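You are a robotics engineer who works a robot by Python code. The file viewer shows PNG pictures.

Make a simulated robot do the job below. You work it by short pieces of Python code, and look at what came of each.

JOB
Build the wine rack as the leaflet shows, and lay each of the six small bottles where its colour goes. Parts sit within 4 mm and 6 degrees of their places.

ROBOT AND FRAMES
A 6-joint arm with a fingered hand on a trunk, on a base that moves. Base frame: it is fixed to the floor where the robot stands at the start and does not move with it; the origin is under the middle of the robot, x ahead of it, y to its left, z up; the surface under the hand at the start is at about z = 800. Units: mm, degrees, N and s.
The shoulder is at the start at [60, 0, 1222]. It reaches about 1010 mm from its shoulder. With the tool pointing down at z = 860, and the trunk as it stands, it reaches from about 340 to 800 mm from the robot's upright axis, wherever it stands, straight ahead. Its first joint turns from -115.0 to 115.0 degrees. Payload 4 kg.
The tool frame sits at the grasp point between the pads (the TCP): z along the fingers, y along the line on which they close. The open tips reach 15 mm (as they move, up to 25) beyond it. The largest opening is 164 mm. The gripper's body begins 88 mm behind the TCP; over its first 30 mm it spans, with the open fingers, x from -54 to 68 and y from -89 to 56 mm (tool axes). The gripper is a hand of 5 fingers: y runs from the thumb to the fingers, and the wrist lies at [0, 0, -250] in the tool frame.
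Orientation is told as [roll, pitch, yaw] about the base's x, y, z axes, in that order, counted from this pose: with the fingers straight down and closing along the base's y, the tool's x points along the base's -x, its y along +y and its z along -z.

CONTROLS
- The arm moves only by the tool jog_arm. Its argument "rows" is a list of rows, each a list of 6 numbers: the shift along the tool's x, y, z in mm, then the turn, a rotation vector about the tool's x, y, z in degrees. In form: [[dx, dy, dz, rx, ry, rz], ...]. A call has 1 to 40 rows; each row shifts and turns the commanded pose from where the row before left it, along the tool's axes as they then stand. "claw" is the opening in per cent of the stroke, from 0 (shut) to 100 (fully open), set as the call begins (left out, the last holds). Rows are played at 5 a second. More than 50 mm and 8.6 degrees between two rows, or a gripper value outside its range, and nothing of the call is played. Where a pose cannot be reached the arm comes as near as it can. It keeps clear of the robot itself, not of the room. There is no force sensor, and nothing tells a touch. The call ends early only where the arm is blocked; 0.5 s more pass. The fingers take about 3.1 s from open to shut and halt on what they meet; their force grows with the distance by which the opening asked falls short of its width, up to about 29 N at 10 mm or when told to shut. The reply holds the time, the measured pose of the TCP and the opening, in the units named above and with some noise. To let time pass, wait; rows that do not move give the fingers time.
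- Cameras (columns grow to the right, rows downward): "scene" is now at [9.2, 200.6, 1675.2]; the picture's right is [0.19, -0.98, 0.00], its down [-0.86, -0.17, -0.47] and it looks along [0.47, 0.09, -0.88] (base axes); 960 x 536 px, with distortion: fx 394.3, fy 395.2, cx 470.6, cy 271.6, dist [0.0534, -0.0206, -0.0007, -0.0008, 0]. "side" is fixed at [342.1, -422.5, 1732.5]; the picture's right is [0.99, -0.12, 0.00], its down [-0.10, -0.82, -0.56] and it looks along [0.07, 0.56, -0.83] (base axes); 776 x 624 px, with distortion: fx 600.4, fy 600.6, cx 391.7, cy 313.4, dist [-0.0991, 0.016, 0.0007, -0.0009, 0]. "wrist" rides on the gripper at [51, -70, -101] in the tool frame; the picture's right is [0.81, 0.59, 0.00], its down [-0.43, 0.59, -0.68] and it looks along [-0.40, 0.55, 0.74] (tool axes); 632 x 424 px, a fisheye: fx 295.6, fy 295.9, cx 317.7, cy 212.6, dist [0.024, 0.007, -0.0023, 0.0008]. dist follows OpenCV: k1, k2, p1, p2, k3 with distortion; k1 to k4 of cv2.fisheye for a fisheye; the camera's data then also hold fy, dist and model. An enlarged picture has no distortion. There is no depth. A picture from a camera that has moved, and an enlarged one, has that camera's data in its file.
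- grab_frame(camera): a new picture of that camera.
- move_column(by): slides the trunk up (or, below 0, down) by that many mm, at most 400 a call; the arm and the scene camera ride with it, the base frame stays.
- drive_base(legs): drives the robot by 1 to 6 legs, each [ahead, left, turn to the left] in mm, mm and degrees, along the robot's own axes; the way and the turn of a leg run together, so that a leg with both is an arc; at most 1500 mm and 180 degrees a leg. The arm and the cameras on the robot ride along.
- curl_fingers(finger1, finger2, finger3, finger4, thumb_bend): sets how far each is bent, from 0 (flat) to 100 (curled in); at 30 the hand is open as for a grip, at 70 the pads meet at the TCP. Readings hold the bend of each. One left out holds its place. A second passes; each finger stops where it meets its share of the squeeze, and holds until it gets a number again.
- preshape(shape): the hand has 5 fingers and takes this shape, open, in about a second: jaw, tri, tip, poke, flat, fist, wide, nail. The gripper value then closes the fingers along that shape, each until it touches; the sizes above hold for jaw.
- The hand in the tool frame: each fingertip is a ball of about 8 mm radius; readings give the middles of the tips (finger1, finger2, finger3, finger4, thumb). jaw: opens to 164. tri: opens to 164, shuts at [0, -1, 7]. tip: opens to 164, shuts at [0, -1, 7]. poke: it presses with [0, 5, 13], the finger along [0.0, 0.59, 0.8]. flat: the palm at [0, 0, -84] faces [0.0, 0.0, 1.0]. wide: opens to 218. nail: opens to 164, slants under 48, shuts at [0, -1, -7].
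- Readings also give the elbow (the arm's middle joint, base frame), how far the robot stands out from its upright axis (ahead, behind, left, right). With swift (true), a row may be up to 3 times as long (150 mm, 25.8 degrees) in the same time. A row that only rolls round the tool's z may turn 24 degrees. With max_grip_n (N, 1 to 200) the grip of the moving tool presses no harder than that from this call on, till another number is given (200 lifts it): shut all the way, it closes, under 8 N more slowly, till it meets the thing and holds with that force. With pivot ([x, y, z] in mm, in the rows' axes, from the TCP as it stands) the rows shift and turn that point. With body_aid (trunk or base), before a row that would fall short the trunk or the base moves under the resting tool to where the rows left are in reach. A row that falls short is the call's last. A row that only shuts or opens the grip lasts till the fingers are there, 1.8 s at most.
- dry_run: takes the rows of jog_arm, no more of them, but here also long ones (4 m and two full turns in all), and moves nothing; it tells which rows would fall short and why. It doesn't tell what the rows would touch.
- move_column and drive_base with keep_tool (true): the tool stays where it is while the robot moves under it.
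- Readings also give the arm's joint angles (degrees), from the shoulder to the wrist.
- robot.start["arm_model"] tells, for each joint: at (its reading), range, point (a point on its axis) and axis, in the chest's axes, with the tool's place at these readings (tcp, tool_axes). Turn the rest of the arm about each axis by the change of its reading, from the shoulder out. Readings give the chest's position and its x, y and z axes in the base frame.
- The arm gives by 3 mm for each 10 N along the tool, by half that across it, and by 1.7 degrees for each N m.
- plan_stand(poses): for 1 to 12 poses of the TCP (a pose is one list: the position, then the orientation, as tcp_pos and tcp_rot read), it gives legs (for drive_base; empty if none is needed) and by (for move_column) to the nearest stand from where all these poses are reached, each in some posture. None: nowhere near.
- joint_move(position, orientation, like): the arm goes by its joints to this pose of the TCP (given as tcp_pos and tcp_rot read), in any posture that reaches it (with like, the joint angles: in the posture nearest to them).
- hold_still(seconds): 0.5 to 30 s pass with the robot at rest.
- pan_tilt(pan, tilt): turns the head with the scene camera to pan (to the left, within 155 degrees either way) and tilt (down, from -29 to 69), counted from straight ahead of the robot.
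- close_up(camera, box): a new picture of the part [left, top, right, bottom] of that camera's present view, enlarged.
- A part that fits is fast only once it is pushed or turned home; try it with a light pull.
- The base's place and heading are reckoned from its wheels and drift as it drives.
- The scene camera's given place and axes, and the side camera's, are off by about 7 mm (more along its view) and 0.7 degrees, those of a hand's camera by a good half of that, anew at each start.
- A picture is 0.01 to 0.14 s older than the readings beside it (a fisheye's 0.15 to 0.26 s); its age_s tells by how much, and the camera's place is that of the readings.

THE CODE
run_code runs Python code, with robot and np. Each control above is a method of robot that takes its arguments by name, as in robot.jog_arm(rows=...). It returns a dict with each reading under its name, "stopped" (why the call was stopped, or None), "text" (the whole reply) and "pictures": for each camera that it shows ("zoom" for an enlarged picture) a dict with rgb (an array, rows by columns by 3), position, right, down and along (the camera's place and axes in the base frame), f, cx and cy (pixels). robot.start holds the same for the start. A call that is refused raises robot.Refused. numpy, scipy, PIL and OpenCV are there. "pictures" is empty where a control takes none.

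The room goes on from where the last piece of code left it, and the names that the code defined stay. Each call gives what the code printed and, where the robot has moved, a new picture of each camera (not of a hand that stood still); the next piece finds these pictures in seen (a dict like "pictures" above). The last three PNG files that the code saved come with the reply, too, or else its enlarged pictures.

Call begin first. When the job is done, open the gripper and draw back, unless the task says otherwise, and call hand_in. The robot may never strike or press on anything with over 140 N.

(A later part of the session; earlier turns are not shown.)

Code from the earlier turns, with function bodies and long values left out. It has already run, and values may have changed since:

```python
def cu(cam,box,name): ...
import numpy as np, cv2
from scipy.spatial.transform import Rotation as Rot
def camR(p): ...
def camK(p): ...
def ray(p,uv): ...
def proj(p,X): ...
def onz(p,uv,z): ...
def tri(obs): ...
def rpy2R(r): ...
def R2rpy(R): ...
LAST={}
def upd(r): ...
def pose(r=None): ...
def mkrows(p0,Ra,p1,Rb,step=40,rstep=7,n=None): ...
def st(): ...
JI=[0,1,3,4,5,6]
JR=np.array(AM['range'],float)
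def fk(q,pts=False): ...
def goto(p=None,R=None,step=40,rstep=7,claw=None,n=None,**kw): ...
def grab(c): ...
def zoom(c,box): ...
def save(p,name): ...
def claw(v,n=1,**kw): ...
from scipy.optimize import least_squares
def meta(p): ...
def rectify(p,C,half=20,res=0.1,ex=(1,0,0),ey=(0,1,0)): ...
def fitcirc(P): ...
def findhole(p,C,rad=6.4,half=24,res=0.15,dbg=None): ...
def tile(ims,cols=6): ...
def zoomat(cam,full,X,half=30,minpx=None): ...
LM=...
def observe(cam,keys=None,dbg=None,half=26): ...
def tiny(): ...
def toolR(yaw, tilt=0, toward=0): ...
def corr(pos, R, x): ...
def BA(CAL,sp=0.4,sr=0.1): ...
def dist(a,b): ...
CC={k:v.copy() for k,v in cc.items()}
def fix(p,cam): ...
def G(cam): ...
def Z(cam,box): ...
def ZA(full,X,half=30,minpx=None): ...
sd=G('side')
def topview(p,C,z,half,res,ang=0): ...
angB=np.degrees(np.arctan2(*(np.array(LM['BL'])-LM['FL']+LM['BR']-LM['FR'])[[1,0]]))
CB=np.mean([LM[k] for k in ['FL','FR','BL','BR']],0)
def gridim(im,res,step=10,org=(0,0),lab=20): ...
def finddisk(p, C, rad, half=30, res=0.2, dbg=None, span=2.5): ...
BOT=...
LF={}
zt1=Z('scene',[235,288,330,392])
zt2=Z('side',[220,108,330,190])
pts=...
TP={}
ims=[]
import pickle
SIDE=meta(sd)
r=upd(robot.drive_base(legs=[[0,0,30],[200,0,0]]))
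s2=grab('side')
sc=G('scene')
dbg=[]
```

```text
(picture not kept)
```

```python
lib5=r'''
TW={'R':np.eye(3),'t':np.zeros(3)}
def pose(r=None):
    r=r or LAST
    return TW['R']@np.array(r['tcp_pos'],float)+TW['t'],TW['R']@rpy2R(r['tcp_rot'])
def fix(p,cam):
    q=dict(p);pos,R=corr(np.array(p['position'],float),camR(p),CC[cam])
    if cam!='side': pos=TW['R']@pos+TW['t'];R=R@TW['R'].T
    q['position']=pos;q['right'],q['down'],q['along']=R;q['cam']=cam
    return q
UU=np.array([0.5,-np.sqrt(.75),0]);VV=np.array([np.sqrt(.75),0.5,0]);EZ=np.array([0,0,1.])
def uvz(X): X=np.array(X,float);return np.array([X@UU,X@VV,X[...,2]]).T
def W(u,v,z): return u*UU+v*VV+z*EZ
def goodhole(h): return bool(h and h['rms']<0.12 and h['n']>=55 and 5.7<h['r']<6.9 and h['score']>0.4)
def localize(keys=None,apply=True,cam='scene'):
    full=G(cam);A=[];B=[];K=[]
    for k,X in LM.items():
        if keys and k not in keys: continue
        z=ZA(full,X,36)
        if z is None: continue
        h=findhole(z,X,half=26)
        if goodhole(h): A.append(h['X'][:2]);B.append(np.array(X[:2]));K.append(k)
    A=np.array(A);B=np.array(B)
    if len(A)<2: print('localize: too few',K,A-B if len(A) else '');return
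    a=A-A.mean(0);b=B-B.mean(0);th=np.arctan2((a[:,0]*b[:,1]-a[:,1]*b[:,0]).sum(),(a*b).sum())
    R=Rot.from_rotvec([0,0,th]).as_matrix();t=np.r_[B.mean(0)-R[:2,:2]@A.mean(0),0]
    e=A@R[:2,:2].T+t[:2]-B
    print('localize',K,'shift',(B-A).mean(0),'rot',round(np.degrees(th),3),'res',np.linalg.norm(e,axis=1))
    if apply: TW['R']=R@TW['R'];TW['t']=R@TW['t']+t
def st():
    p,R=pose()
    print('t',LAST['time_s'],'tcp',p,'uvz',uvz(p),'rpy',R2rpy(R),'w',LAST['grip_width'],'J',LAST['joint angles'])
def rob():
    x,y,h=LAST['robot x, y, heading'];p=TW['R']@[x,y,0]+TW['t']
    return uvz(p)[:2],h+np.degrees(np.arctan2(TW['R'][1,0],TW['R'][0,0]))-30
'''
open('lib5.py','w').write(lib5); exec(lib5)
localize();print(rob());st()
sc=G('scene');w=G('wrist')
X,e=tri([(sc,(386,175)),(w,(320,235))]);print('N2L',uvz(X),e)
for n,uv in [('N2L',(320,235)),('N2R',(223,147)),('B2L',(196,97))]:
    X=onz(w,uv,880.5);z=ZA(w,X,36);h=findhole(z,X);print(n,uvz(X),h and (uvz(h['X']),h['r'],h['rms'],h['n']))
    if goodhole(h): LM[n]=list(h['X'])
print({k:uvz(v) for k,v in LM.items()})
print('table back',uvz(onz(sc,[(335,169),(700,166)],800)),'front',uvz(onz(sc,[(285,418),(450,418)],800)))
print('wall foot',uvz(onz(sc,[(300,287),(200,288)],0)))
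print({k:uvz(v) for k,v in LF.items()})
save(Z('scene',[150,240,330,330]),'z1.png');save(Z('wrist',[150,60,380,280]),'z2.png')
```

```text
localize ['FL', 'BL', 'N1L', 'B2R'] shift [-2.43  0.04] rot 0.019 res [0.08 0.05 0.16 0.12]
(array([  0.71, 196.26]), np.float64(-0.18118803782066806))
t 144.8 tcp [ 547.51  452.04 1196.4 ] uvz [-117.72  700.17 1196.4 ] rpy [-0.3   0.   29.82] w 163.9 J [-15.1, 4.7, 0.0, 108.2, -0.1, 67.1, -74.7]
N2L [-422.26  917.39  872.38] [0.95, 0.95]
N2L [-414.29  911.24  880.5 ] (array([-418.07,  914.73,  880.5 ]), np.float64(6.368508783244207), 0.05889527906923658, 68)
N2R [-146.5   917.55  880.5 ] (array([-147.83,  917.4 ,  880.5 ]), np.float64(6.394556729965041), 0.03784680272186997, 72)
B2L [-55.2  886.16 880.5 ] (array([-56.51, 883.56, 880.5 ]), np.float64(6.420229021085151), 0.0495063956276584, 64)
{'FL': array([229.38, 505.15, 820.78]), 'BL': array([203.59, 663.22, 820.83]), 'FR': array([496.07, 548.73, 820.75]), 'BR': array([470.33, 706.83, 820.78]), 'B1L': array([-54.9 , 410.48, 880.51]), 'B1R': array([215.15, 402.84, 880.68]), 'N1L': array([-391.36,  382.93,  880.14]), 'N1R': array([-121.08,  385.29,  880.46]), 'B2R': array([211.48, 880.39, 880.91]), 'N2L': array([-418.07,  914.73,  880.5 ]), 'N2R': array([-147.83,  917.4 ,  880.5 ]), 'B2L': array([-56.51, 883.56, 880.5 ])}
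table back [[-592.92 1004.    800.  ]
 [ 448.93 1010.83  800.  ]] front [[-580.95  326.98  800.  ]
 [-239.14  326.69  800.  ]]
wall foot [[-1008.98  1011.68     0.  ]
 [-1464.99  1005.54     0.  ]]
{'TL': array([-320.81,  749.91, 1068.9 ]), 'TR': array([  92.52,  741.07, 1065.63]), 'BR': array([ 88.98, 595.26, 807.78]), 'BL': array([-329.37,  608.61,  802.  ]), 'backR': array([ 92.86, 785.77, 801.  ])}
at 145 s; pictures: z1.png, z2.png
```

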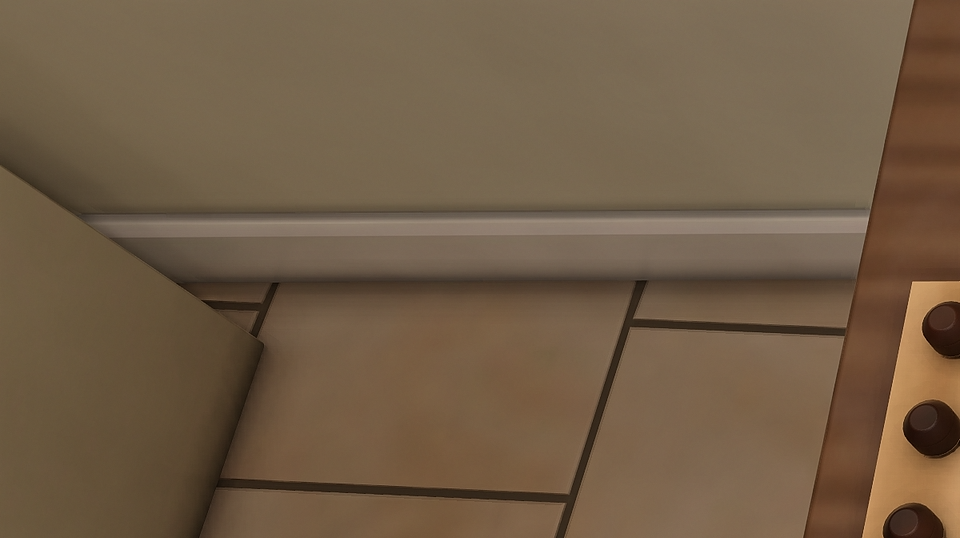

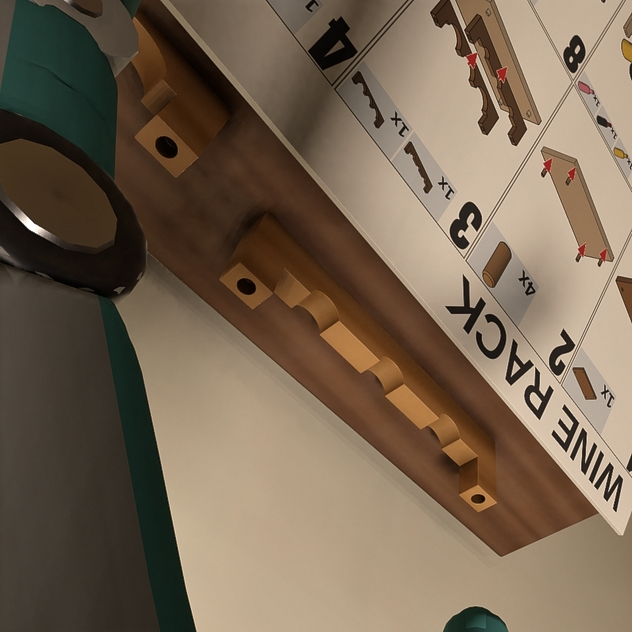

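```python
def TR(th,tilt=0,toward=0):
    # thumb points to table angle th (0=+u right, 90=+v wall); tool z leans toward table angle 'toward'
    return toolR(th-60+90,tilt,toward-60)
R=TR(0);print(uvz(R@[0,-1,0]),uvz(R@[51,-70,0]))
goto(W(200,560,1200),TR(20));goto(W(330,620,1080),TR(20)); upd(robot.hold_still(seconds=0.5));st()
sd=G('side');p,R=pose();print(uvz(sd['position']),uvz(R@[0,-1,0]))
```

```text
[ 1. -0.  0.] [ 70. -51.   0.]
t 150.4 tcp [ 701.45   24.99 1079.2 ] uvz [ 329.08  619.96 1079.2 ] rpy [ 0.    0.   50.12] w 163.9 J [42.3, 17.5, 0.0, 110.2, 0.0, 52.2, -152.5]
[ 534.62   83.09 1729.68] [0.94 0.34 0.  ]
at 150 s; pictures: scene, wrist, side
```

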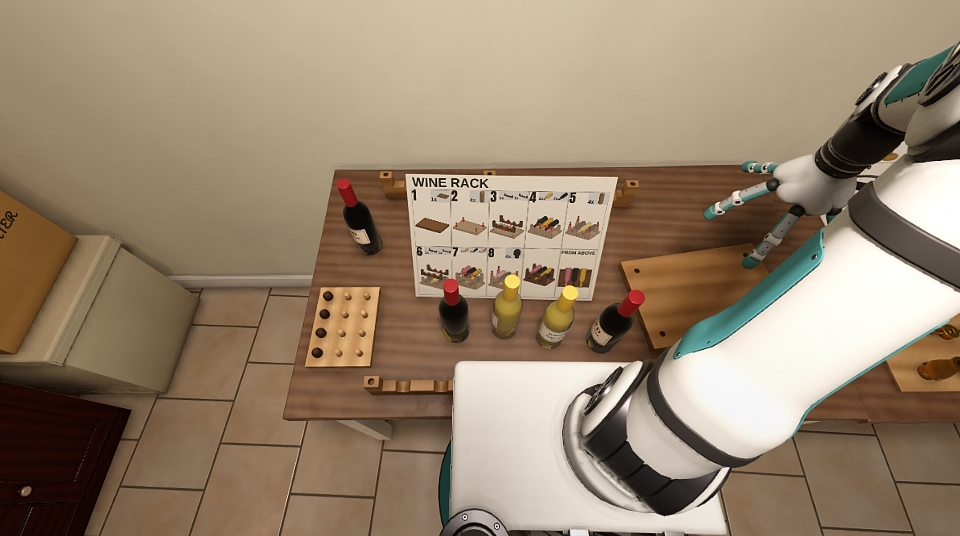

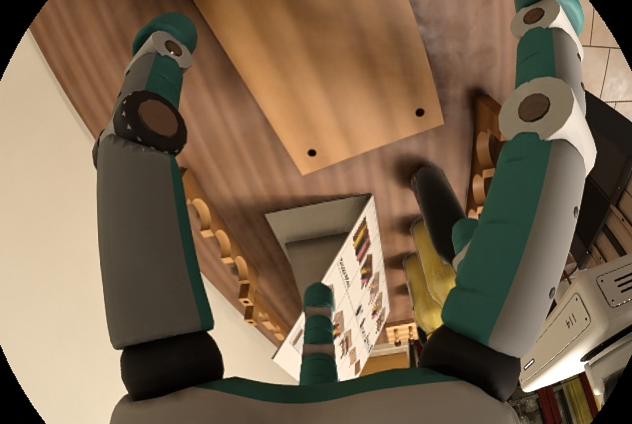

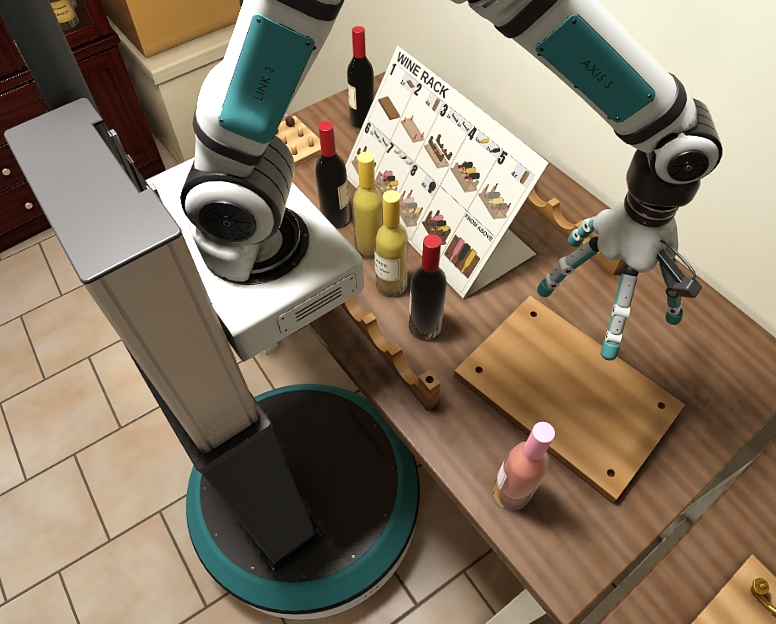

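```python
goto(W(330,620,1080),TR(-15)); ims=[]
for c in [100,50,25,8]:
    claw(c,2);upd(robot.hold_still(seconds=0.5));p,R=pose()
    er=R@[np.cos(np.radians(54)),np.sin(np.radians(54)),0];ez=R[:,2];nrm=np.cross(er,ez);nrm*=np.sign(nrm@(sd['position']-p))
    z=ZA(sd,p+er*50-ez*50,100)
    ims.append(gridim(rectify(z,p+er*50-ez*50+nrm*9,80,0.32,er,ez),0.32,org=(50,50)))
    print(c,LAST['fingertips'][1])
save(tile(ims,2),'z1.png')
z=ZA(sd,p-ez*150,190);save(gridim(rectify(z,p-ez*150,200,0.4,er,ez),0.4,step=20,lab=40,org=(0,150)),'z2.png')
```

```text
100 [53.2, 73.0, 6.8]
50 [28.4, 39.3, 5.9]
25 [15.8, 22.1, 5.4]
8 [8.5, 11.3, 6.6]
at 160 s; pictures: scene, wrist, side, z1.png, z2.png
```

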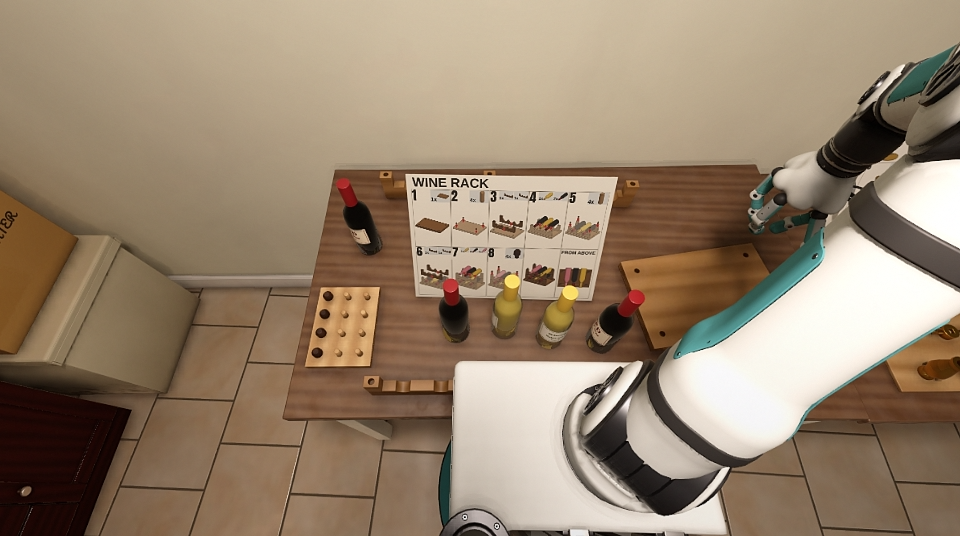

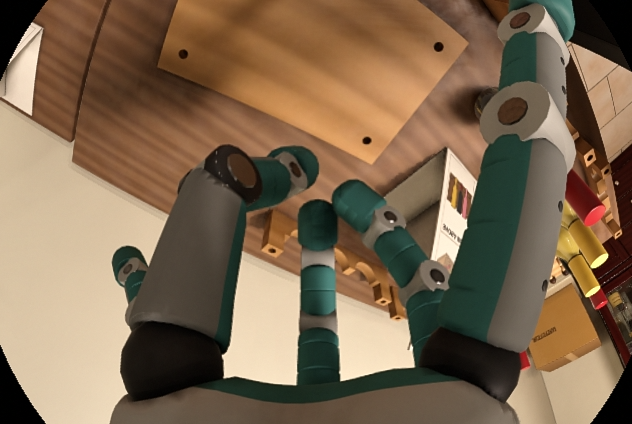

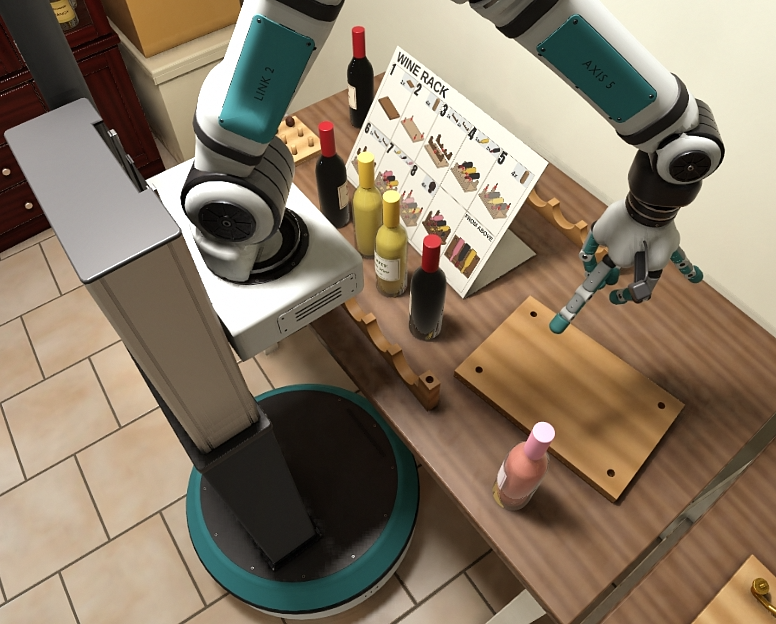

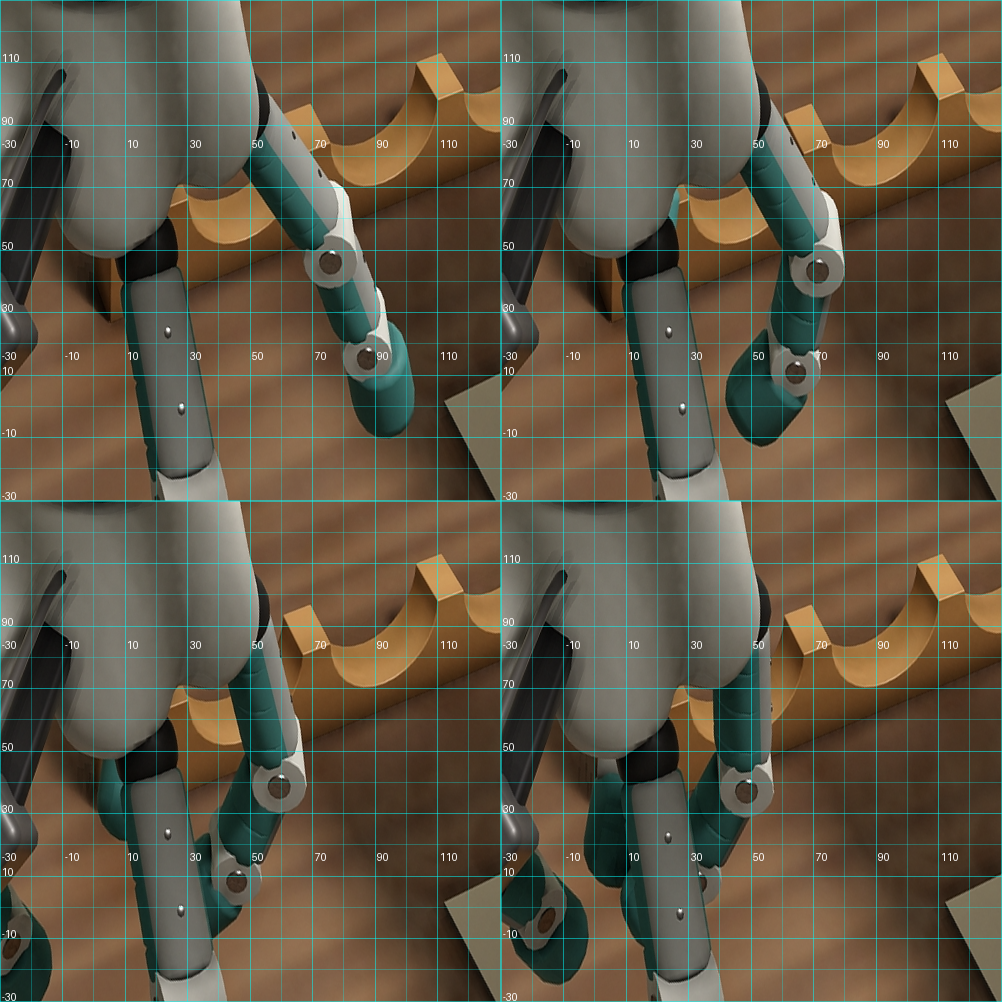

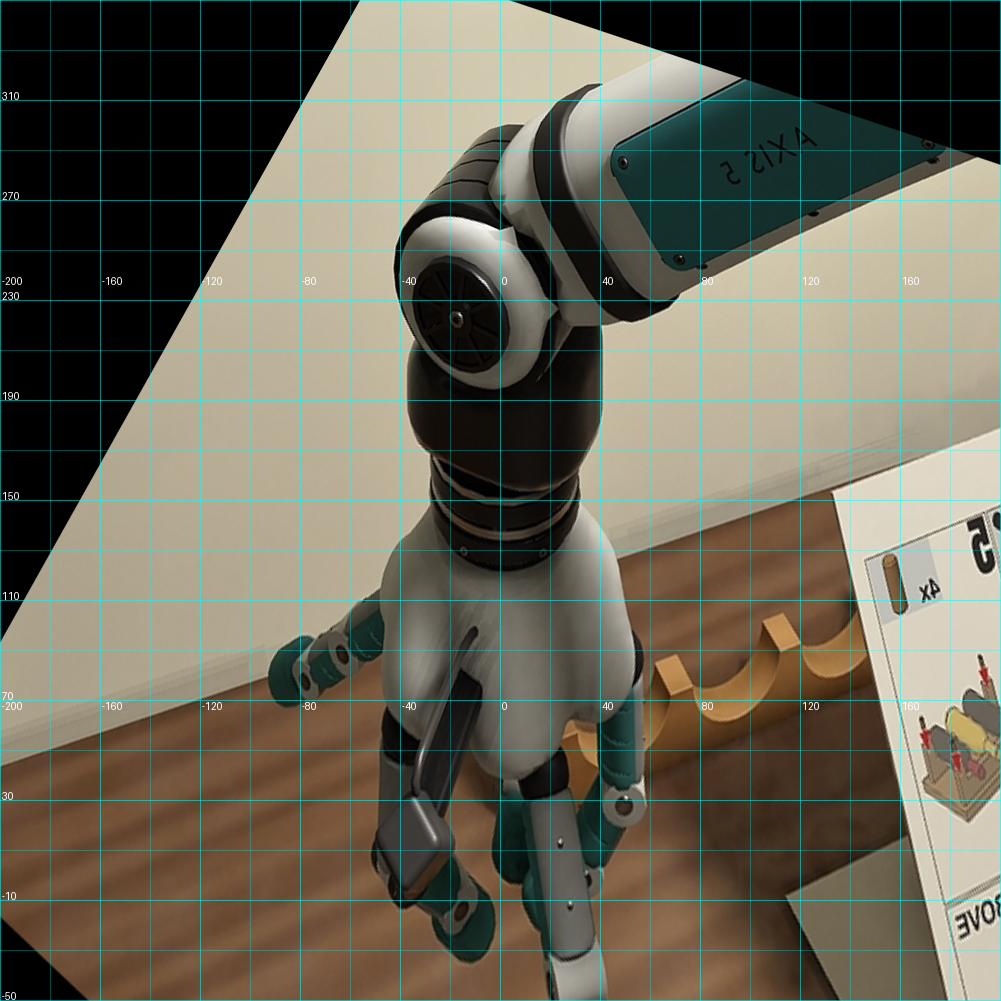

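```python
lib6=r'''
FA=dict(zip(['f1','f2','f3','f4','th'],np.radians([-18,54,126,198,270])))
_cl=[-30,0,8,25,50,100,135]
_PIP=np.array([(44,-36),(44,-36),(48,-37),(59,-39),(71,-43),(76,-46),(80,-51)]);_DIP=np.array([(27,-8),(27,-8),(33,-8),(46,-8),(64,-11),(87,-15),(103,-28)]);_TIP=np.array([(8,7),(8,7),(14.5,7),(28.5,7),(49,7),(90,7),(118,-10)])
def handsph(c,outer=None):
    S=[];N=[]
    for k,a in FA.items():
        cc_=c if (outer is None or k not in('f1','f4')) else outer
        if isinstance(c,dict): cc_=c[k]
        P=[np.array([44,-88.])]+[np.array([np.interp(cc_,_cl,T[:,0]),np.interp(cc_,_cl,T[:,1])]) for T in(_PIP,_DIP,_TIP)]
        for i,(n,rad) in enumerate([(6,11),(4,10),(4,9)]):
            for t in np.linspace(0,1,n+1)[1:]:
                q=P[i]*(1-t)+P[i+1]*t;S.append([q[0]*np.cos(a),q[0]*np.sin(a),q[1],rad]);N.append(k+('tip' if i==2 else ''))
        S.append([40*np.cos(a),40*np.sin(a),-100,17]);N.append('palm')
    for z,r in [(-115,32),(-135,42),(-165,34),(-195,42),(-225,44),(-250,55)]: S.append([0,0,z,r]);N.append('wrist')
    S+=[[53,-73,-106,20],[40,-55,-120,14]];N+=['cam','cam']
    return np.array(S,float),N
def chest(stand=None):
    if stand is None: return TW['R']@np.array(LAST['chest position'])+TW['t'],TW['R']@np.array(LAST['chest axes']).T
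    u,v,h,z=stand
    return W(u,v,z),Rot.from_euler('z',h+30,degrees=True).as_matrix()
def ik(p,R,q0=None,stand=None):
    cp,cR=chest(stand);pl=cR.T@(np.array(p)-cp);Rl=cR.T@R
    q=np.array(q0 if q0 is not None else LAST['joint angles'],float)
    def f(x):
        qq=q.copy();qq[JI]=x;a,b=fk(qq);return np.r_[a-pl,200*Rot.from_matrix(b.T@Rl).as_rotvec()]
    lo,hi=JR[JI,0],JR[JI,1]
    s=least_squares(f,np.clip(q[JI],lo+1e-3,hi-1e-3),bounds=(lo,hi),xtol=1e-4,ftol=1e-6,max_nfev=60)
    q[JI]=s.x;return q,float(np.linalg.norm(s.fun))
def armsph(q,stand=None):
    cp,cR=chest(stand);_,_,P=fk(q,True);P=P@cR.T+cp;S=[];N=[]
    e2=P[3]+(P[3]-P[4])/np.linalg.norm(P[3]-P[4])*110
    for t in np.linspace(0,1,14): S.append(list(P[4]*(1-t)+e2*t)+[52+12*t]);N.append('fore')
    for t in np.linspace(0,1,8): S.append(list(P[1]*(1-t)+P[2]*t)+[75]);N.append('upper')
    return np.array(S),N
def sdbox(X,C,ang,half):
    a=np.radians(ang);ex=UU*np.cos(a)+VV*np.sin(a);ey=np.cross(EZ,ex)
    d=np.abs((X-C)@np.array([ex,ey,EZ]).T)-half
    return np.linalg.norm(np.maximum(d,0),axis=1)+np.minimum(d.max(1),0)
def sdcyl(X,A,ax,L,r):
    t=(X-A)@ax;rr=np.linalg.norm(X-A-t[:,None]*ax,axis=1);d=np.c_[rr-r,np.abs(t-L/2)-L/2]
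    return np.linalg.norm(np.maximum(d,0),axis=1)+np.minimum(d.max(1),0)
def o_bottle(A,ax=EZ):
    A=np.array(A,float);ax=np.array(ax,float)
    return lambda X:np.minimum.reduce([sdcyl(X,A,ax,148,30),sdcyl(X,A,ax,165,24),sdcyl(X,A,ax,240,14)])
def o_rail(A,B):
    A=np.array(A,float);B=np.array(B,float);d=uvz(B-A);ang=np.degrees(np.arctan2(d[1],d[0]))
    return lambda X:np.minimum.reduce([sdbox(X,(A+B)/2-58.5*EZ,ang,[150,11,21.5]),sdbox(X,A-40*EZ,ang,[15,11,40]),sdbox(X,B-40*EZ,ang,[15,11,40])])
def o_peg(T,r,L=22):
    T=np.array(T,float);return lambda X:sdcyl(X,T,-EZ,L,r)
from scipy.spatial import ConvexHull
_lp=np.array([W(-331,750,1072),W(95,742,1072),W(-331,605,800),W(92,593,800),W(-331,797,800),W(96,790,800),W(-331,756,1070),W(95,748,1070)])
_eq=ConvexHull(_lp).equations
ENV={'table':lambda X:sdbox(X,W(900,665,780),0,[1490,345,20]),'wall':lambda X:1022-X@VV,'leaflet':lambda X:(X@_eq[:,:3].T+_eq[:,3]).max(1),
     'base':lambda X:sdbox(X,CB-10*EZ,angB-30,[165,110,10]),'tray':lambda X:sdbox(X,(TP['d5']+TP['d6'])/2*[1,1,0]+807.5*EZ,0.3,[71,96,7.5]),
     'other':lambda X:sdbox(X,W(1100,680,950),0,[380,300,150])}
for k,b in BOT.items(): ENV[k]=o_bottle(list(b)+[800])
for k in ['B1','N1','B2','N2']: ENV[k]=o_rail(LM[k+'L'],LM[k+'R'])
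for k in TP:
    if k[0] in 'dc': ENV[k]=o_peg(TP[k],6 if k[0]=='d' else 10.5)
def clear(p,R,c,outer=None,skip=(),q0=None,stand=None,arm=True,extra=None,top=3):
    S,N=handsph(c,outer)
    if extra is not None: S=np.vstack([S,extra]);N=N+['held']*len(extra)
    S=np.c_[S[:,:3]@R.T+p,S[:,3]];q=None;e=0
    if arm:
        q,e=ik(p,R,q0,stand);A,N2=armsph(q,stand);S=np.vstack([S,A]);N=N+N2
    out=[]
    for k,f in ENV.items():
        if k in skip: continue
        d=f(S[:,:3])-S[:,3];i=d.argmin();out.append((round(float(d[i]),1),k,N[i]))
    out.sort();return out[:top],q,e
def chkpath(wps,c,outer=None,skip=(),stand=None,extra=None,q0=None,start=None,verbose=True):
    p0,Ra=start or pose();q=q0;worst={};emax=0;Q=[]
    for p1,Rb in wps:
        p1=np.array(p1,float);rv=Rot.from_matrix(Ra.T@Rb).as_rotvec()
        n=max(1,int(np.ceil(max(np.linalg.norm(p1-p0)/25,np.degrees(np.linalg.norm(rv))/10))))
        for t in np.linspace(0,1,n+1)[1:]:
            o,q,e=clear(p0+(p1-p0)*t,Ra@Rot.from_rotvec(rv*t).as_matrix(),c,outer,skip,q,stand,extra=extra,top=4);emax=max(emax,e);Q.append(q)
            for d,k,nm in o:
                if k not in worst or d<worst[k][0]: worst[k]=(d,k,nm)
        p0,Ra=p1,Rb
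    w=sorted(worst.values())[:4];Q=np.array(Q)
    if verbose: print('path',w,'ikerr',round(emax,1),'qmin',Q.min(0)[JI].round(),'qmax',Q.max(0)[JI].round())
    return w,emax,q
def path(wps,step=40,rstep=7,claw=None,**kw):
    p0,Ra=pose();rows=[]
    for p1,Rb in wps:
        p1=np.array(p1,float);rows+=mkrows(p0,Ra,p1,Rb,step,rstep);p0,Ra=p1,Rb
    if claw is not None: kw['claw']=claw
    for i in range(0,len(rows),40):
        r=upd(robot.jog_arm(rows=rows[i:i+40],**kw))
        if r.get('stopped'): raise RuntimeError('stopped '+str(r['stopped']))
    p,R=pose();e=np.linalg.norm(p-p0);er=np.degrees(Rot.from_matrix(R.T@Ra).magnitude())
    if e>6 or er>3: print(r['text'][:500]);raise RuntimeError('path err %s %s'%(p-p0,er))
    return r
'''
open('lib6.py','w').write(lib6); exec(lib6)
for k in ['FL','BL','FR','BR']:
    print(k)
    for th in range(0,360,30):
        o,q,e=clear(np.array(LM[k])+17*EZ,TR(th),15,135,skip=('base','table'),q0=[40,30,0,100,0,50,0] )
        print('  ',th,o[:2],q[JI].round(),round(e))
for k in ['d0','d3']:
    print(k)
    for th in range(0,360,30):
        o,q,e=clear(TP[k]+2*EZ,TR(th),15,135,skip=('tray','table',k),q0=[-60,30,0,100,0,50,0] )
        print('  ',th,o[:3],q[JI].round(),round(e))
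```

```text
FL
   0 [(17.5, 'B1', 'f1'), (53.9, 'red2', 'f2')] [  43.   36.  136.   -1.    8. -132.] 0
   30 [(32.1, 'B1', 'f2'), (43.6, 'red2', 'f3')] [  43.   36.  136.   -1.    8. -162.] 0
   60 [(28.7, 'B1', 'f2'), (46.9, 'red2', 'f3')] [ 43.  36. 136.  -1.   8. 168.] 0
   90 [(13.6, 'red2', 'f4tip'), (37.4, 'B1', 'f3')] [ 43.  36. 136.  -1.   8. 138.] 0
   120 [(-14.8, 'red2', 'f4tip'), (28.3, 'B1', 'f3')] [ 43.  36. 136.  -1.   8. 108.] 0
   150 [(2.1, 'B1', 'f4tip'), (42.7, 'red2', 'f4')] [ 43.  36. 136.  -1.   8.  78.] 0
   180 [(-8.9, 'B1', 'f4'), (39.1, 'red2', 'cam')] [ 43.  36. 136.  -1.   8.  48.] 0
   210 [(-0.2, 'red2', 'cam'), (8.1, 'B1', 'f4')] [ 43.  36. 136.  -1.   8.  18.] 0
   240 [(1.5, 'red2', 'f1tip'), (34.5, 'B1', 'th')] [ 43.  36. 136.  -1.   8. -12.] 0
   270 [(-4.5, 'red2', 'f1tip'), (28.2, 'B1', 'th')] [ 43.  36. 136.  -1.   8. -42.] 0
   300 [(-4.4, 'B1', 'f1tip'), (52.0, 'red2', 'f2')] [ 43.  36. 136.  -1.   8. -72.] 0
   330 [(-17.8, 'B1', 'f1'), (42.2, 'red2', 'f2')] [  43.   36.  136.   -1.    8. -102.] 0
BL
   0 [(52.7, 'leaflet', 'fore'), (85.7, 'B2', 'f4tip')] [  26.   43.  116.   -0.   21. -116.] 0
   30 [(46.8, 'leaflet', 'f3'), (82.2, 'B2', 'f4tip')] [  26.   43.  116.   -0.   21. -146.] 0
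   60 [(20.4, 'leaflet', 'f4tip'), (110.6, 'B2', 'f4tip')] [ 28.  43. 116.   9.  20. 172.] 12
   90 [(-11.8, 'leaflet', 'f4tip'), (107.8, 'red2', 'f3')] [ 26.  43. 116.  -0.  21. 154.] 0
   120 [(-13.7, 'leaflet', 'f4tip'), (105.4, 'red2', 'f4tip')] [ 26.  43. 116.  -0.  21. 124.] 0
   150 [(21.1, 'leaflet', 'f4tip'), (53.5, 'red2', 'f4tip')] [ 26.  43. 116.  -0.  21.  94.] 0
   180 [(16.1, 'leaflet', 'cam'), (53.4, 'red2', 'f4tip')] [ 26.  43. 116.  -0.  21.  64.] 0
   210 [(0.3, 'leaflet', 'cam'), (105.3, 'red2', 'f4tip')] [ 26.  43. 116.  -0.  21.  34.] 0
   240 [(-14.7, 'leaflet', 'f1tip'), (84.9, 'red2', 'cam')] [ 26.  43. 116.  -0.  21.   4.] 0
   270 [(-10.3, 'leaflet', 'f1tip'), (61.2, 'red2', 'cam')] [ 26.  43. 116.  -0.  21. -26.] 0
   300 [(28.4, 'leaflet', 'f1tip'), (47.7, 'red2', 'f1tip')] [ 26.  43. 116.  -0.  21. -56.] 0
   330 [(47.0, 'leaflet', 'f2'), (61.4, 'red2', 'f1tip')] [ 26.  43. 116.  -0.  21. -86.] 0
FR
   0 [(74.0, 'rose', 'f2'), (130.9, 'other', 'cam')] [  60.   54.   91.   -0.   35. -150.] 0
   30 [(67.6, 'rose', 'f2'), (114.2, 'other', 'cam')] [  58.   54.   91.   -5.   34. -172.] 12
   60 [(80.9, 'rose', 'f2'), (99.5, 'other', 'f1tip')] [ 60.  54.  91.  -0.  35. 150.] 0
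   90 [(67.7, 'rose', 'f3'), (102.7, 'other', 'f1tip')] [ 60.  54.  91.  -0.  35. 120.] 0
   120 [(73.5, 'rose', 'f3'), (136.0, 'other', 'f1tip')] [60. 54. 91. -0. 35. 90.] 0
   150 [(22.6, 'rose', 'f4tip'), (160.7, 'other', 'f2')] [60. 54. 91. -0. 35. 60.] 0
   180 [(11.9, 'rose', 'f4tip'), (168.9, 'other', 'wrist')] [60. 54. 91. -0. 35. 30.] 0
   210 [(67.5, 'rose', 'f4tip'), (160.7, 'other', 'f3')] [60. 54. 91. -0. 35.  0.] 0
   240 [(53.3, 'rose', 'cam'), (136.0, 'other', 'f4tip')] [ 60.  54.  91.  -0.  35. -30.] 0
   270 [(21.9, 'rose', 'cam'), (102.7, 'other', 'f4tip')] [ 60.  54.  91.  -0.  35. -60.] 0
   300 [(13.2, 'rose', 'f1tip'), (99.5, 'other', 'f4tip')] [ 60.  54.  91.  -0.  35. -90.] 0
   330 [(20.8, 'rose', 'f1tip'), (127.2, 'other', 'f4tip')] [  60.   54.   91.   -0.   35. -120.] 0
BR
   0 [(156.7, 'other', 'cam'), (167.4, 'rose', 'f1tip')] [  46.   63.   71.   -0.   45. -136.] 0
   30 [(139.9, 'other', 'cam'), (181.5, 'leaflet', 'fore')] [  46.   63.   71.   -0.   45. -166.] 0
   60 [(125.2, 'other', 'f1tip'), (171.3, 'B2', 'f4tip')] [ 46.  63.  71.  -0.  45. 164.] 0
   90 [(128.4, 'other', 'f1tip'), (172.6, 'B2', 'f4tip')] [ 46.  63.  71.  -0.  45. 134.] 0
   120 [(161.7, 'other', 'f1tip'), (181.6, 'leaflet', 'fore')] [ 46.  63.  71.  -0.  45. 104.] 0
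   150 [(181.6, 'leaflet', 'fore'), (182.8, 'rose', 'f4tip')] [46. 63. 71. -0. 45. 74.] 0
   180 [(147.6, 'rose', 'f4tip'), (181.6, 'leaflet', 'fore')] [46. 63. 71. -0. 45. 44.] 0
   210 [(159.5, 'rose', 'f4tip'), (167.3, 'B2', 'f1tip')] [46. 63. 71. -0. 45. 14.] 0
   240 [(161.7, 'other', 'f4tip'), (178.8, 'B2', 'f1tip')] [ 46.  63.  71.  -0.  45. -16.] 0
   270 [(128.4, 'other', 'f4tip'), (175.0, 'rose', 'cam')] [ 46.  63.  71.  -0.  45. -46.] 0
   300 [(125.2, 'other', 'f4tip'), (162.9, 'rose', 'cam')] [ 46.  63.  71.  -0.  45. -76.] 0
   330 [(145.9, 'rose', 'f1tip'), (153.0, 'other', 'f4tip')] [  46.   63.   71.   -0.   45. -106.] 0
d0
   0 [(-3.5, 'N1', 'f1'), (12.2, 'd4', 'f2tip'), (12.4, 'd5', 'f3')] [-66.  46. 109.  -0.  25. -24.] 0
   30 [(-5.8, 'N1', 'f1'), (-0.9, 'd4', 'f3tip'), (16.1, 'd7', 'f4tip')] [-66.  46. 109.  -0.  25. -54.] 0
   60 [(0.3, 'c2', 'f4tip'), (5.4, 'd4', 'f3'), (8.9, 'd1', 'thtip')] [-66.  46. 109.  -0.  25. -84.] 0
   90 [(-1.6, 'd1', 'thtip'), (7.3, 'c1', 'f4tip'), (10.5, 'N1', 'f2')] [ -66.   46.  109.   -0.   25. -114.] 0
   120 [(8.7, 'd1', 'thtip'), (14.4, 'd5', 'th'), (16.9, 'c0', 'f4tip')] [ -66.   46.  109.   -0.   25. -144.] 0
   150 [(9.1, 'd4', 'th'), (9.5, 'N1', 'f3'), (14.1, 'd5', 'th')] [-63.  46. 110.  11.  23. 172.] 16
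   180 [(-1.4, 'd4', 'thtip'), (12.3, 'd7', 'f1tip'), (12.6, 'd6', 'f1tip')] [-66.  46. 109.  -0.  25. 156.] 0
   210 [(0.3, 'c2', 'f1tip'), (5.6, 'd1', 'f2'), (6.0, 'N1', 'f4')] [-66.  46. 109.  -0.  25. 126.] 0
   240 [(-13.2, 'N1', 'f4'), (-1.1, 'd1', 'f2tip'), (15.0, 'c1', 'f1tip')] [-66.  46. 109.  -0.  25.  96.] 0
   270 [(12.0, 'd1', 'f2tip'), (12.5, 'd5', 'f2'), (17.9, 'N1', 'f4tip')] [-66.  46. 109.  -0.  25.  66.] 0
   300 [(-1.0, 'd1', 'f3tip'), (5.7, 'd4', 'f2'), (9.0, 'N1', 'th')] [-66.  46. 109.  -0.  25.  36.] 0
   330 [(-1.0, 'd4', 'f2tip'), (5.4, 'd1', 'f3'), (16.9, 'd5', 'f3')] [-66.  46. 109.  -0.  25.   6.] 0
d3
   0 [(12.4, 'd7', 'f2tip'), (13.0, 'd6', 'f2'), (21.6, 'd2', 'f2tip')] [-53.  52.  95.  -0.  33. -37.] 0
   30 [(-0.4, 'd7', 'f3tip'), (1.0, 'red3', 'f4tip'), (6.4, 'd2', 'f2tip')] [-53.  52.  95.  -0.  33. -67.] 0
   60 [(-0.2, 'd2', 'f2tip'), (6.0, 'd7', 'f3'), (17.3, 'd6', 'f3')] [-53.  52.  95.  -0.  33. -97.] 0
   90 [(-7.5, 'leaflet', 'f1tip'), (12.4, 'd2', 'f2tip'), (12.8, 'd6', 'f3')] [ -53.   52.   95.   -0.   33. -127.] 0
   120 [(-0.1, 'd2', 'f3tip'), (15.8, 'c2', 'f4tip'), (17.4, 'c3', 'f4tip')] [ -53.   52.   95.   -0.   33. -157.] 0
   150 [(1.9, 'c1', 'f4tip'), (6.0, 'd2', 'f3tip'), (9.2, 'd7', 'thtip')] [-53.  52.  95.   1.  33. 172.] 2
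   180 [(-0.9, 'd7', 'thtip'), (8.0, 'red3', 'f1tip'), (12.5, 'd5', 'f4tip')] [-53.  52.  95.  -0.  33. 143.] 0
   210 [(9.1, 'd7', 'thtip'), (14.8, 'd6', 'th'), (18.9, 'd0', 'f4tip')] [-53.  52.  95.  -0.  33. 113.] 0
   240 [(9.5, 'd2', 'thtip'), (14.6, 'd6', 'th'), (17.1, 'c3', 'f1tip')] [-53.  52.  95.  -0.  33.  83.] 0
   270 [(-0.6, 'd2', 'thtip'), (8.3, 'c2', 'f1tip'), (21.4, 'd7', 'f2tip')] [-53.  52.  95.  -0.  33.  53.] 0
   300 [(1.9, 'c1', 'f1tip'), (3.0, 'leaflet', 'f4tip'), (6.1, 'd7', 'f2')] [-53.  52.  95.  -0.  33.  23.] 0
   330 [(-0.4, 'd7', 'f2tip'), (13.8, 'leaflet', 'f4tip'), (16.1, 'd4', 'f1tip')] [-53.  52.  95.  -0.  33.  -7.] 0
at 160 s; pictures: none, as the robot has not moved
```

```python
d=TP['d0'];u,v,_=uvz(d)
wps=[(W(300,600,1130),TR(345)),(W(0,590,1130),TR(320)),(W(-300,540,1130),TR(290)),(W(u,v,1130),TR(270)),(W(u,v,900),TR(270))]
w_,e,q=chkpath(wps,15,135)
if w_[0][0]>10 and e<2:
    path(wps,claw=15);upd(robot.hold_still(seconds=0.5));st()
    w=G('wrist');save(ZA(w,d,40),'z1.png')
    print(proj(w,d))
```

```text
path [(41.0, 'N1', 'th'), (50.7, 'd0', 'thtip'), (53.4, 'd1', 'f2tip'), (56.1, 'd4', 'f2tip')] ikerr 0.0 qmin [ -66.  -11.  108.   -0.   31. -117.] qmax [ 42.  38. 135.   0.  59.  66.]
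t 167.3 tcp [175.05 611.62 898.6 ] uvz [-442.15  457.41  898.6 ] rpy [  0.    -0.1  -59.78] w 24.0 J [-65.8, 37.2, 0.0, 112.4, 0.2, 30.4, 65.4]
[319.27 140.35]
at 167 s; pictures: scene, wrist, side, z1.png
```

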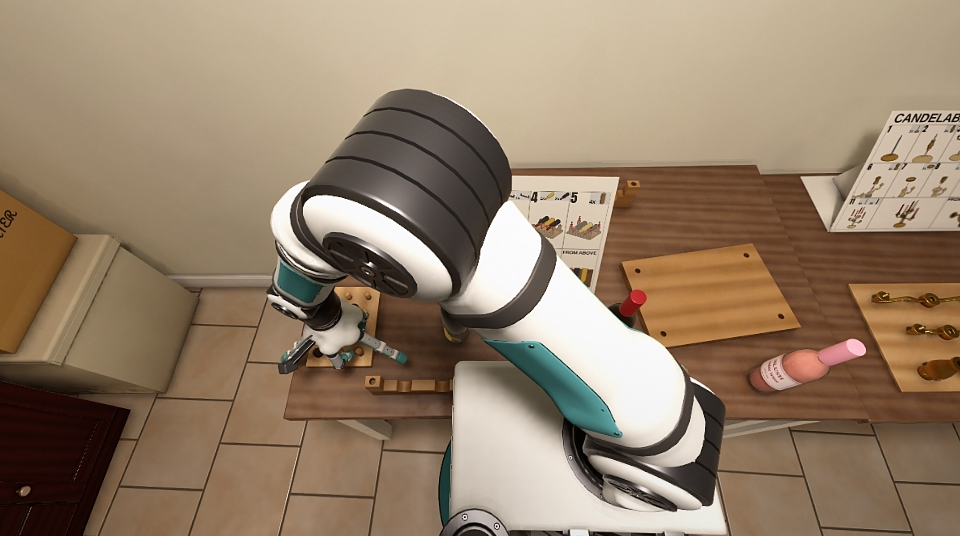

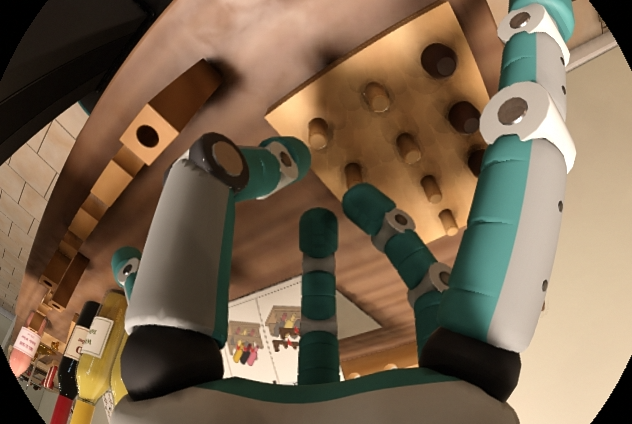

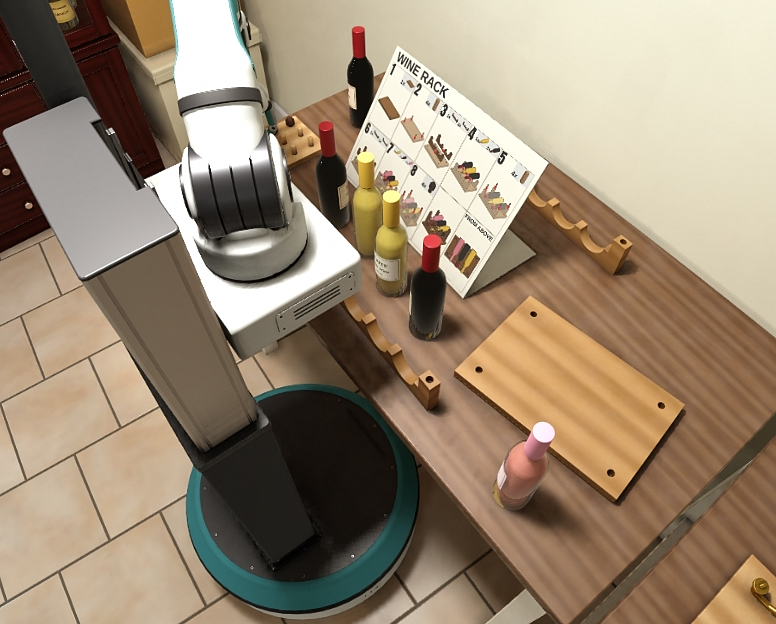

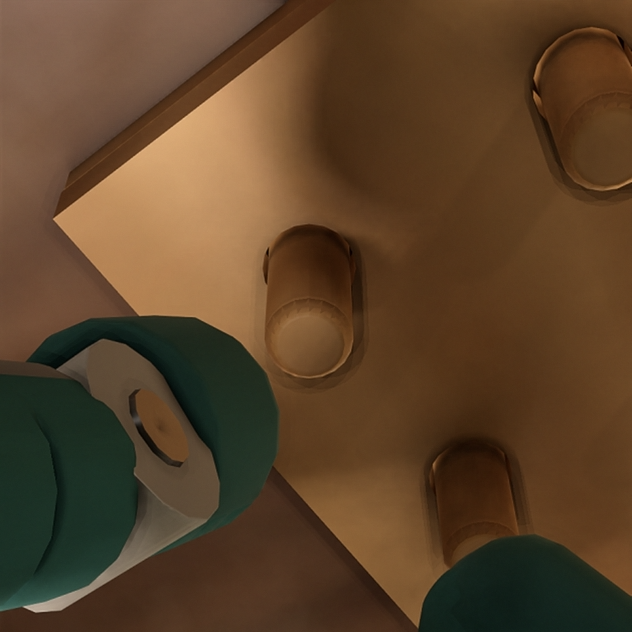

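```python
lib7=r'''
def circ3(C,r,ax=EZ,n=48):
    ax=np.array(ax,float);ax=ax/np.linalg.norm(ax);a=np.cross(ax,[1,0,0.] if abs(ax[0])<0.9 else [0,1,0.]);a/=np.linalg.norm(a);b=np.cross(ax,a)
    t=np.linspace(0,2*np.pi,n+1);return np.array(C)+r*(np.outer(np.cos(t),a)+np.outer(np.sin(t),b))
def ov(p,lines,col=(0,255,0),im=None,gain=1.0):
    if im is None: im=np.clip(p['rgb'].astype(np.float32)*gain,0,255).astype(np.uint8).copy()
    for L in lines:
        uv=np.atleast_2d(proj(p,L));cv2.polylines(im,[np.round(uv*16).astype(np.int32)],False,col,1,cv2.LINE_AA,4)
    return im
def settle(t=0.5): return upd(robot.hold_still(seconds=t))
def fine(p,R,tol=0.35,rtol=0.25,it=4,**kw):
    p=np.array(p,float)
    for i in range(it):
        p0,Ra=pose();e=np.linalg.norm(p-p0);er=np.degrees(Rot.from_matrix(Ra.T@R).magnitude())
        if e<tol and er<rtol: break
        upd(robot.jog_arm(rows=mkrows(p0,Ra,p,R,10,4),**kw));settle()
    p0,Ra=pose();return p0-p,np.degrees(Rot.from_matrix(R@Ra.T).as_rotvec())
def mv(d,n=1,**kw):
    p,R=pose();r=upd(robot.jog_arm(rows=[[float(x) for x in R.T@np.array(d,float)/n]+[0,0,0]]*n,**kw));return r
'''
open('lib7.py','w').write(lib7); exec(lib7)
R=TR(270);tg=np.r_[d[:2],862]
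for i in range(4):
    print(fine(tg,R,tol=0.01,it=1))
w=G('wrist');z=ZA(w,d,25)
save(ov(z,[circ3(np.r_[d[:2],834.5],6),circ3(np.r_[d[:2],814.5],6.6)],gain=1.5),'z1.png')
print(LAST['fingertips'])
```

```text
(array([-0.24, -0.66, -0.3 ]), array([ 0.09,  0.05, -0.22]))
(array([ 1.96, -0.16, -0.5 ]), array([0.22, 0.01, 0.18]))
(array([-1.24, -0.26, -0.6 ]), array([-0.32,  0.16,  0.28]))
(array([-1.54,  0.64,  0.9 ]), array([-0.07, -0.27, -0.22]))
[[111.7, -36.2, -8.6], [11.9, 15.5, 5.6], [-12.6, 16.3, 7.0], [-110.8, -36.8, -9.4], [-0.8, -19.5, 7.0]]
at 173 s; pictures: scene, wrist, side, z1.png
```

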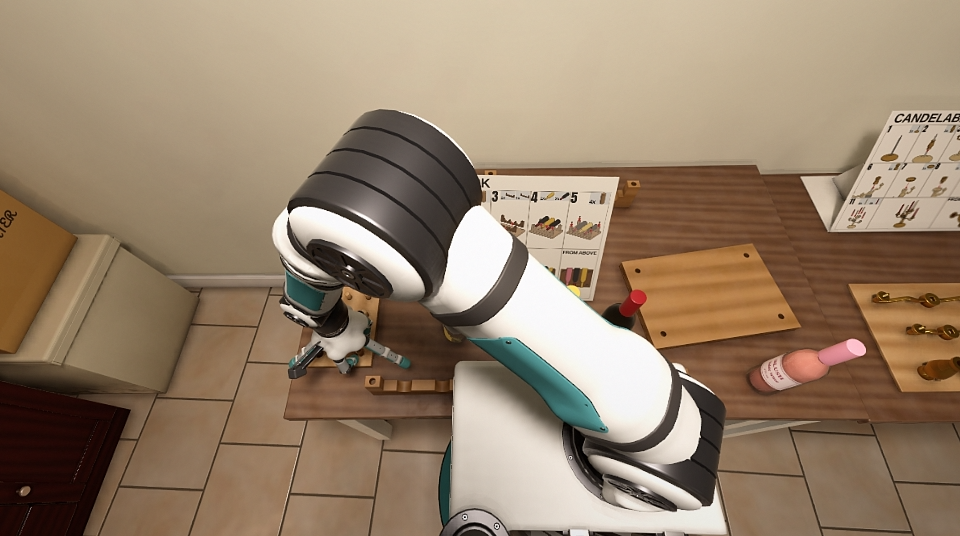

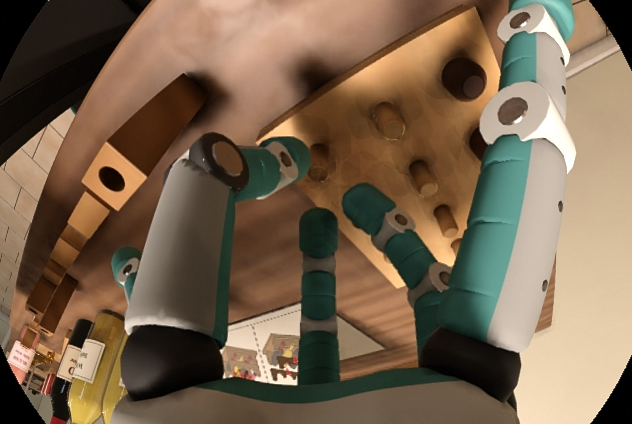

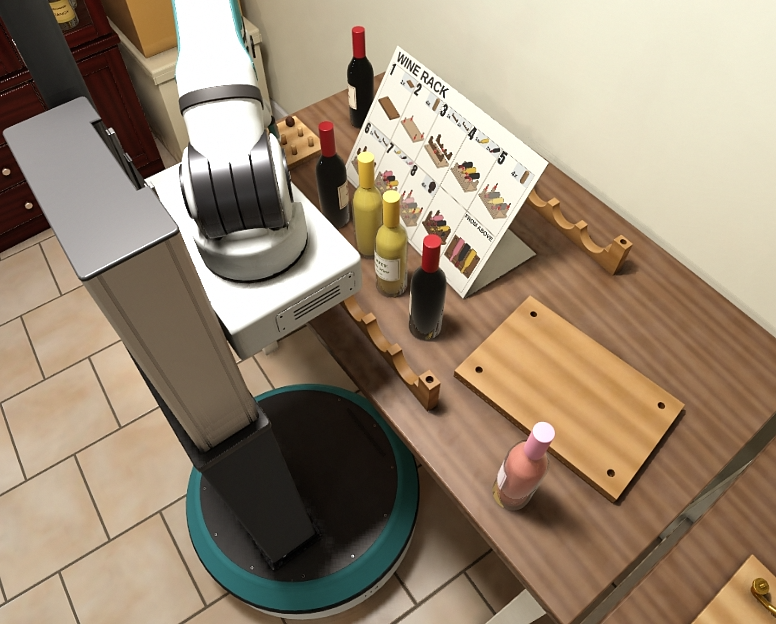

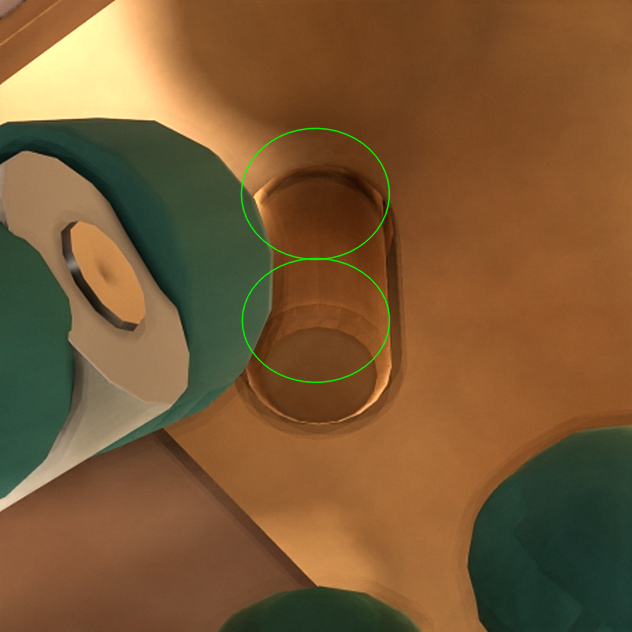

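```python
print(LAST['text'])
w=G('wrist');dbg=[]
z=ZA(w,LM['N1L'],25);h=findhole(z,LM['N1L'],half=18,dbg=dbg);print(uvz(h['X']-LM['N1L']),h['r'],h['rms'],h['n'])
localize(apply=False)
p,R=pose();print('cam in tool',R.T@(w['position']-p))
q=LAST['joint angles'];cp,cR=chest();print('fk-tcp',cR@fk(q)[0]+cp-p)
save(tile(dbg),'z1.png')
```

```text
time_s: 172.8
tcp_pos: [176.8, 611.3, 862.9]
tcp_rot: [-0.2, 0.2, -59.8]
grip_width: 24.0
shape: tri
bend: [0.0, 64.0, 64.0, 0.0, 64.0]
fingertips: [[111.7, -36.2, -8.6], [11.9, 15.5, 5.6], [-12.6, 16.3, 7.0], [-110.8, -36.8, -9.4], [-0.8, -19.5, 7.0]]
joint angles: [-65.7, 41.9, 0.0, 111.4, 0.7, 26.4, 64.8]
elbow: [199.9, 393.8, 1457.2]
trunk travel left (down, up): [-750.0, 240.0]
robot x, y, heading: [172.7, 97.6, 29.8]
stands out: [315.0, 327.0, 566.0, 308.0]
chest position: [173.5, 102.3, 1221.4]
chest axes: [[0.8667, 0.4989, -0.0005], [-0.4989, 0.8666, -0.0027], [-0.0009, 0.0026, 1.0]]
head pan, tilt: [0.0, 62.1]
[3.19 2.5  0.  ] 6.529679627324903 0.15754288888279974 72
localize ['FL', 'BL', 'FR', 'BR', 'N1L', 'B2R'] shift [0.15 0.03] rot 0.008 res [0.07 0.01 0.1  0.15 0.26 0.13]
cam in tool [  49.95  -70.18 -101.24]
fk-tcp [ 0.06 -1.53  1.15]
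at 173 s; pictures: z1.png
```

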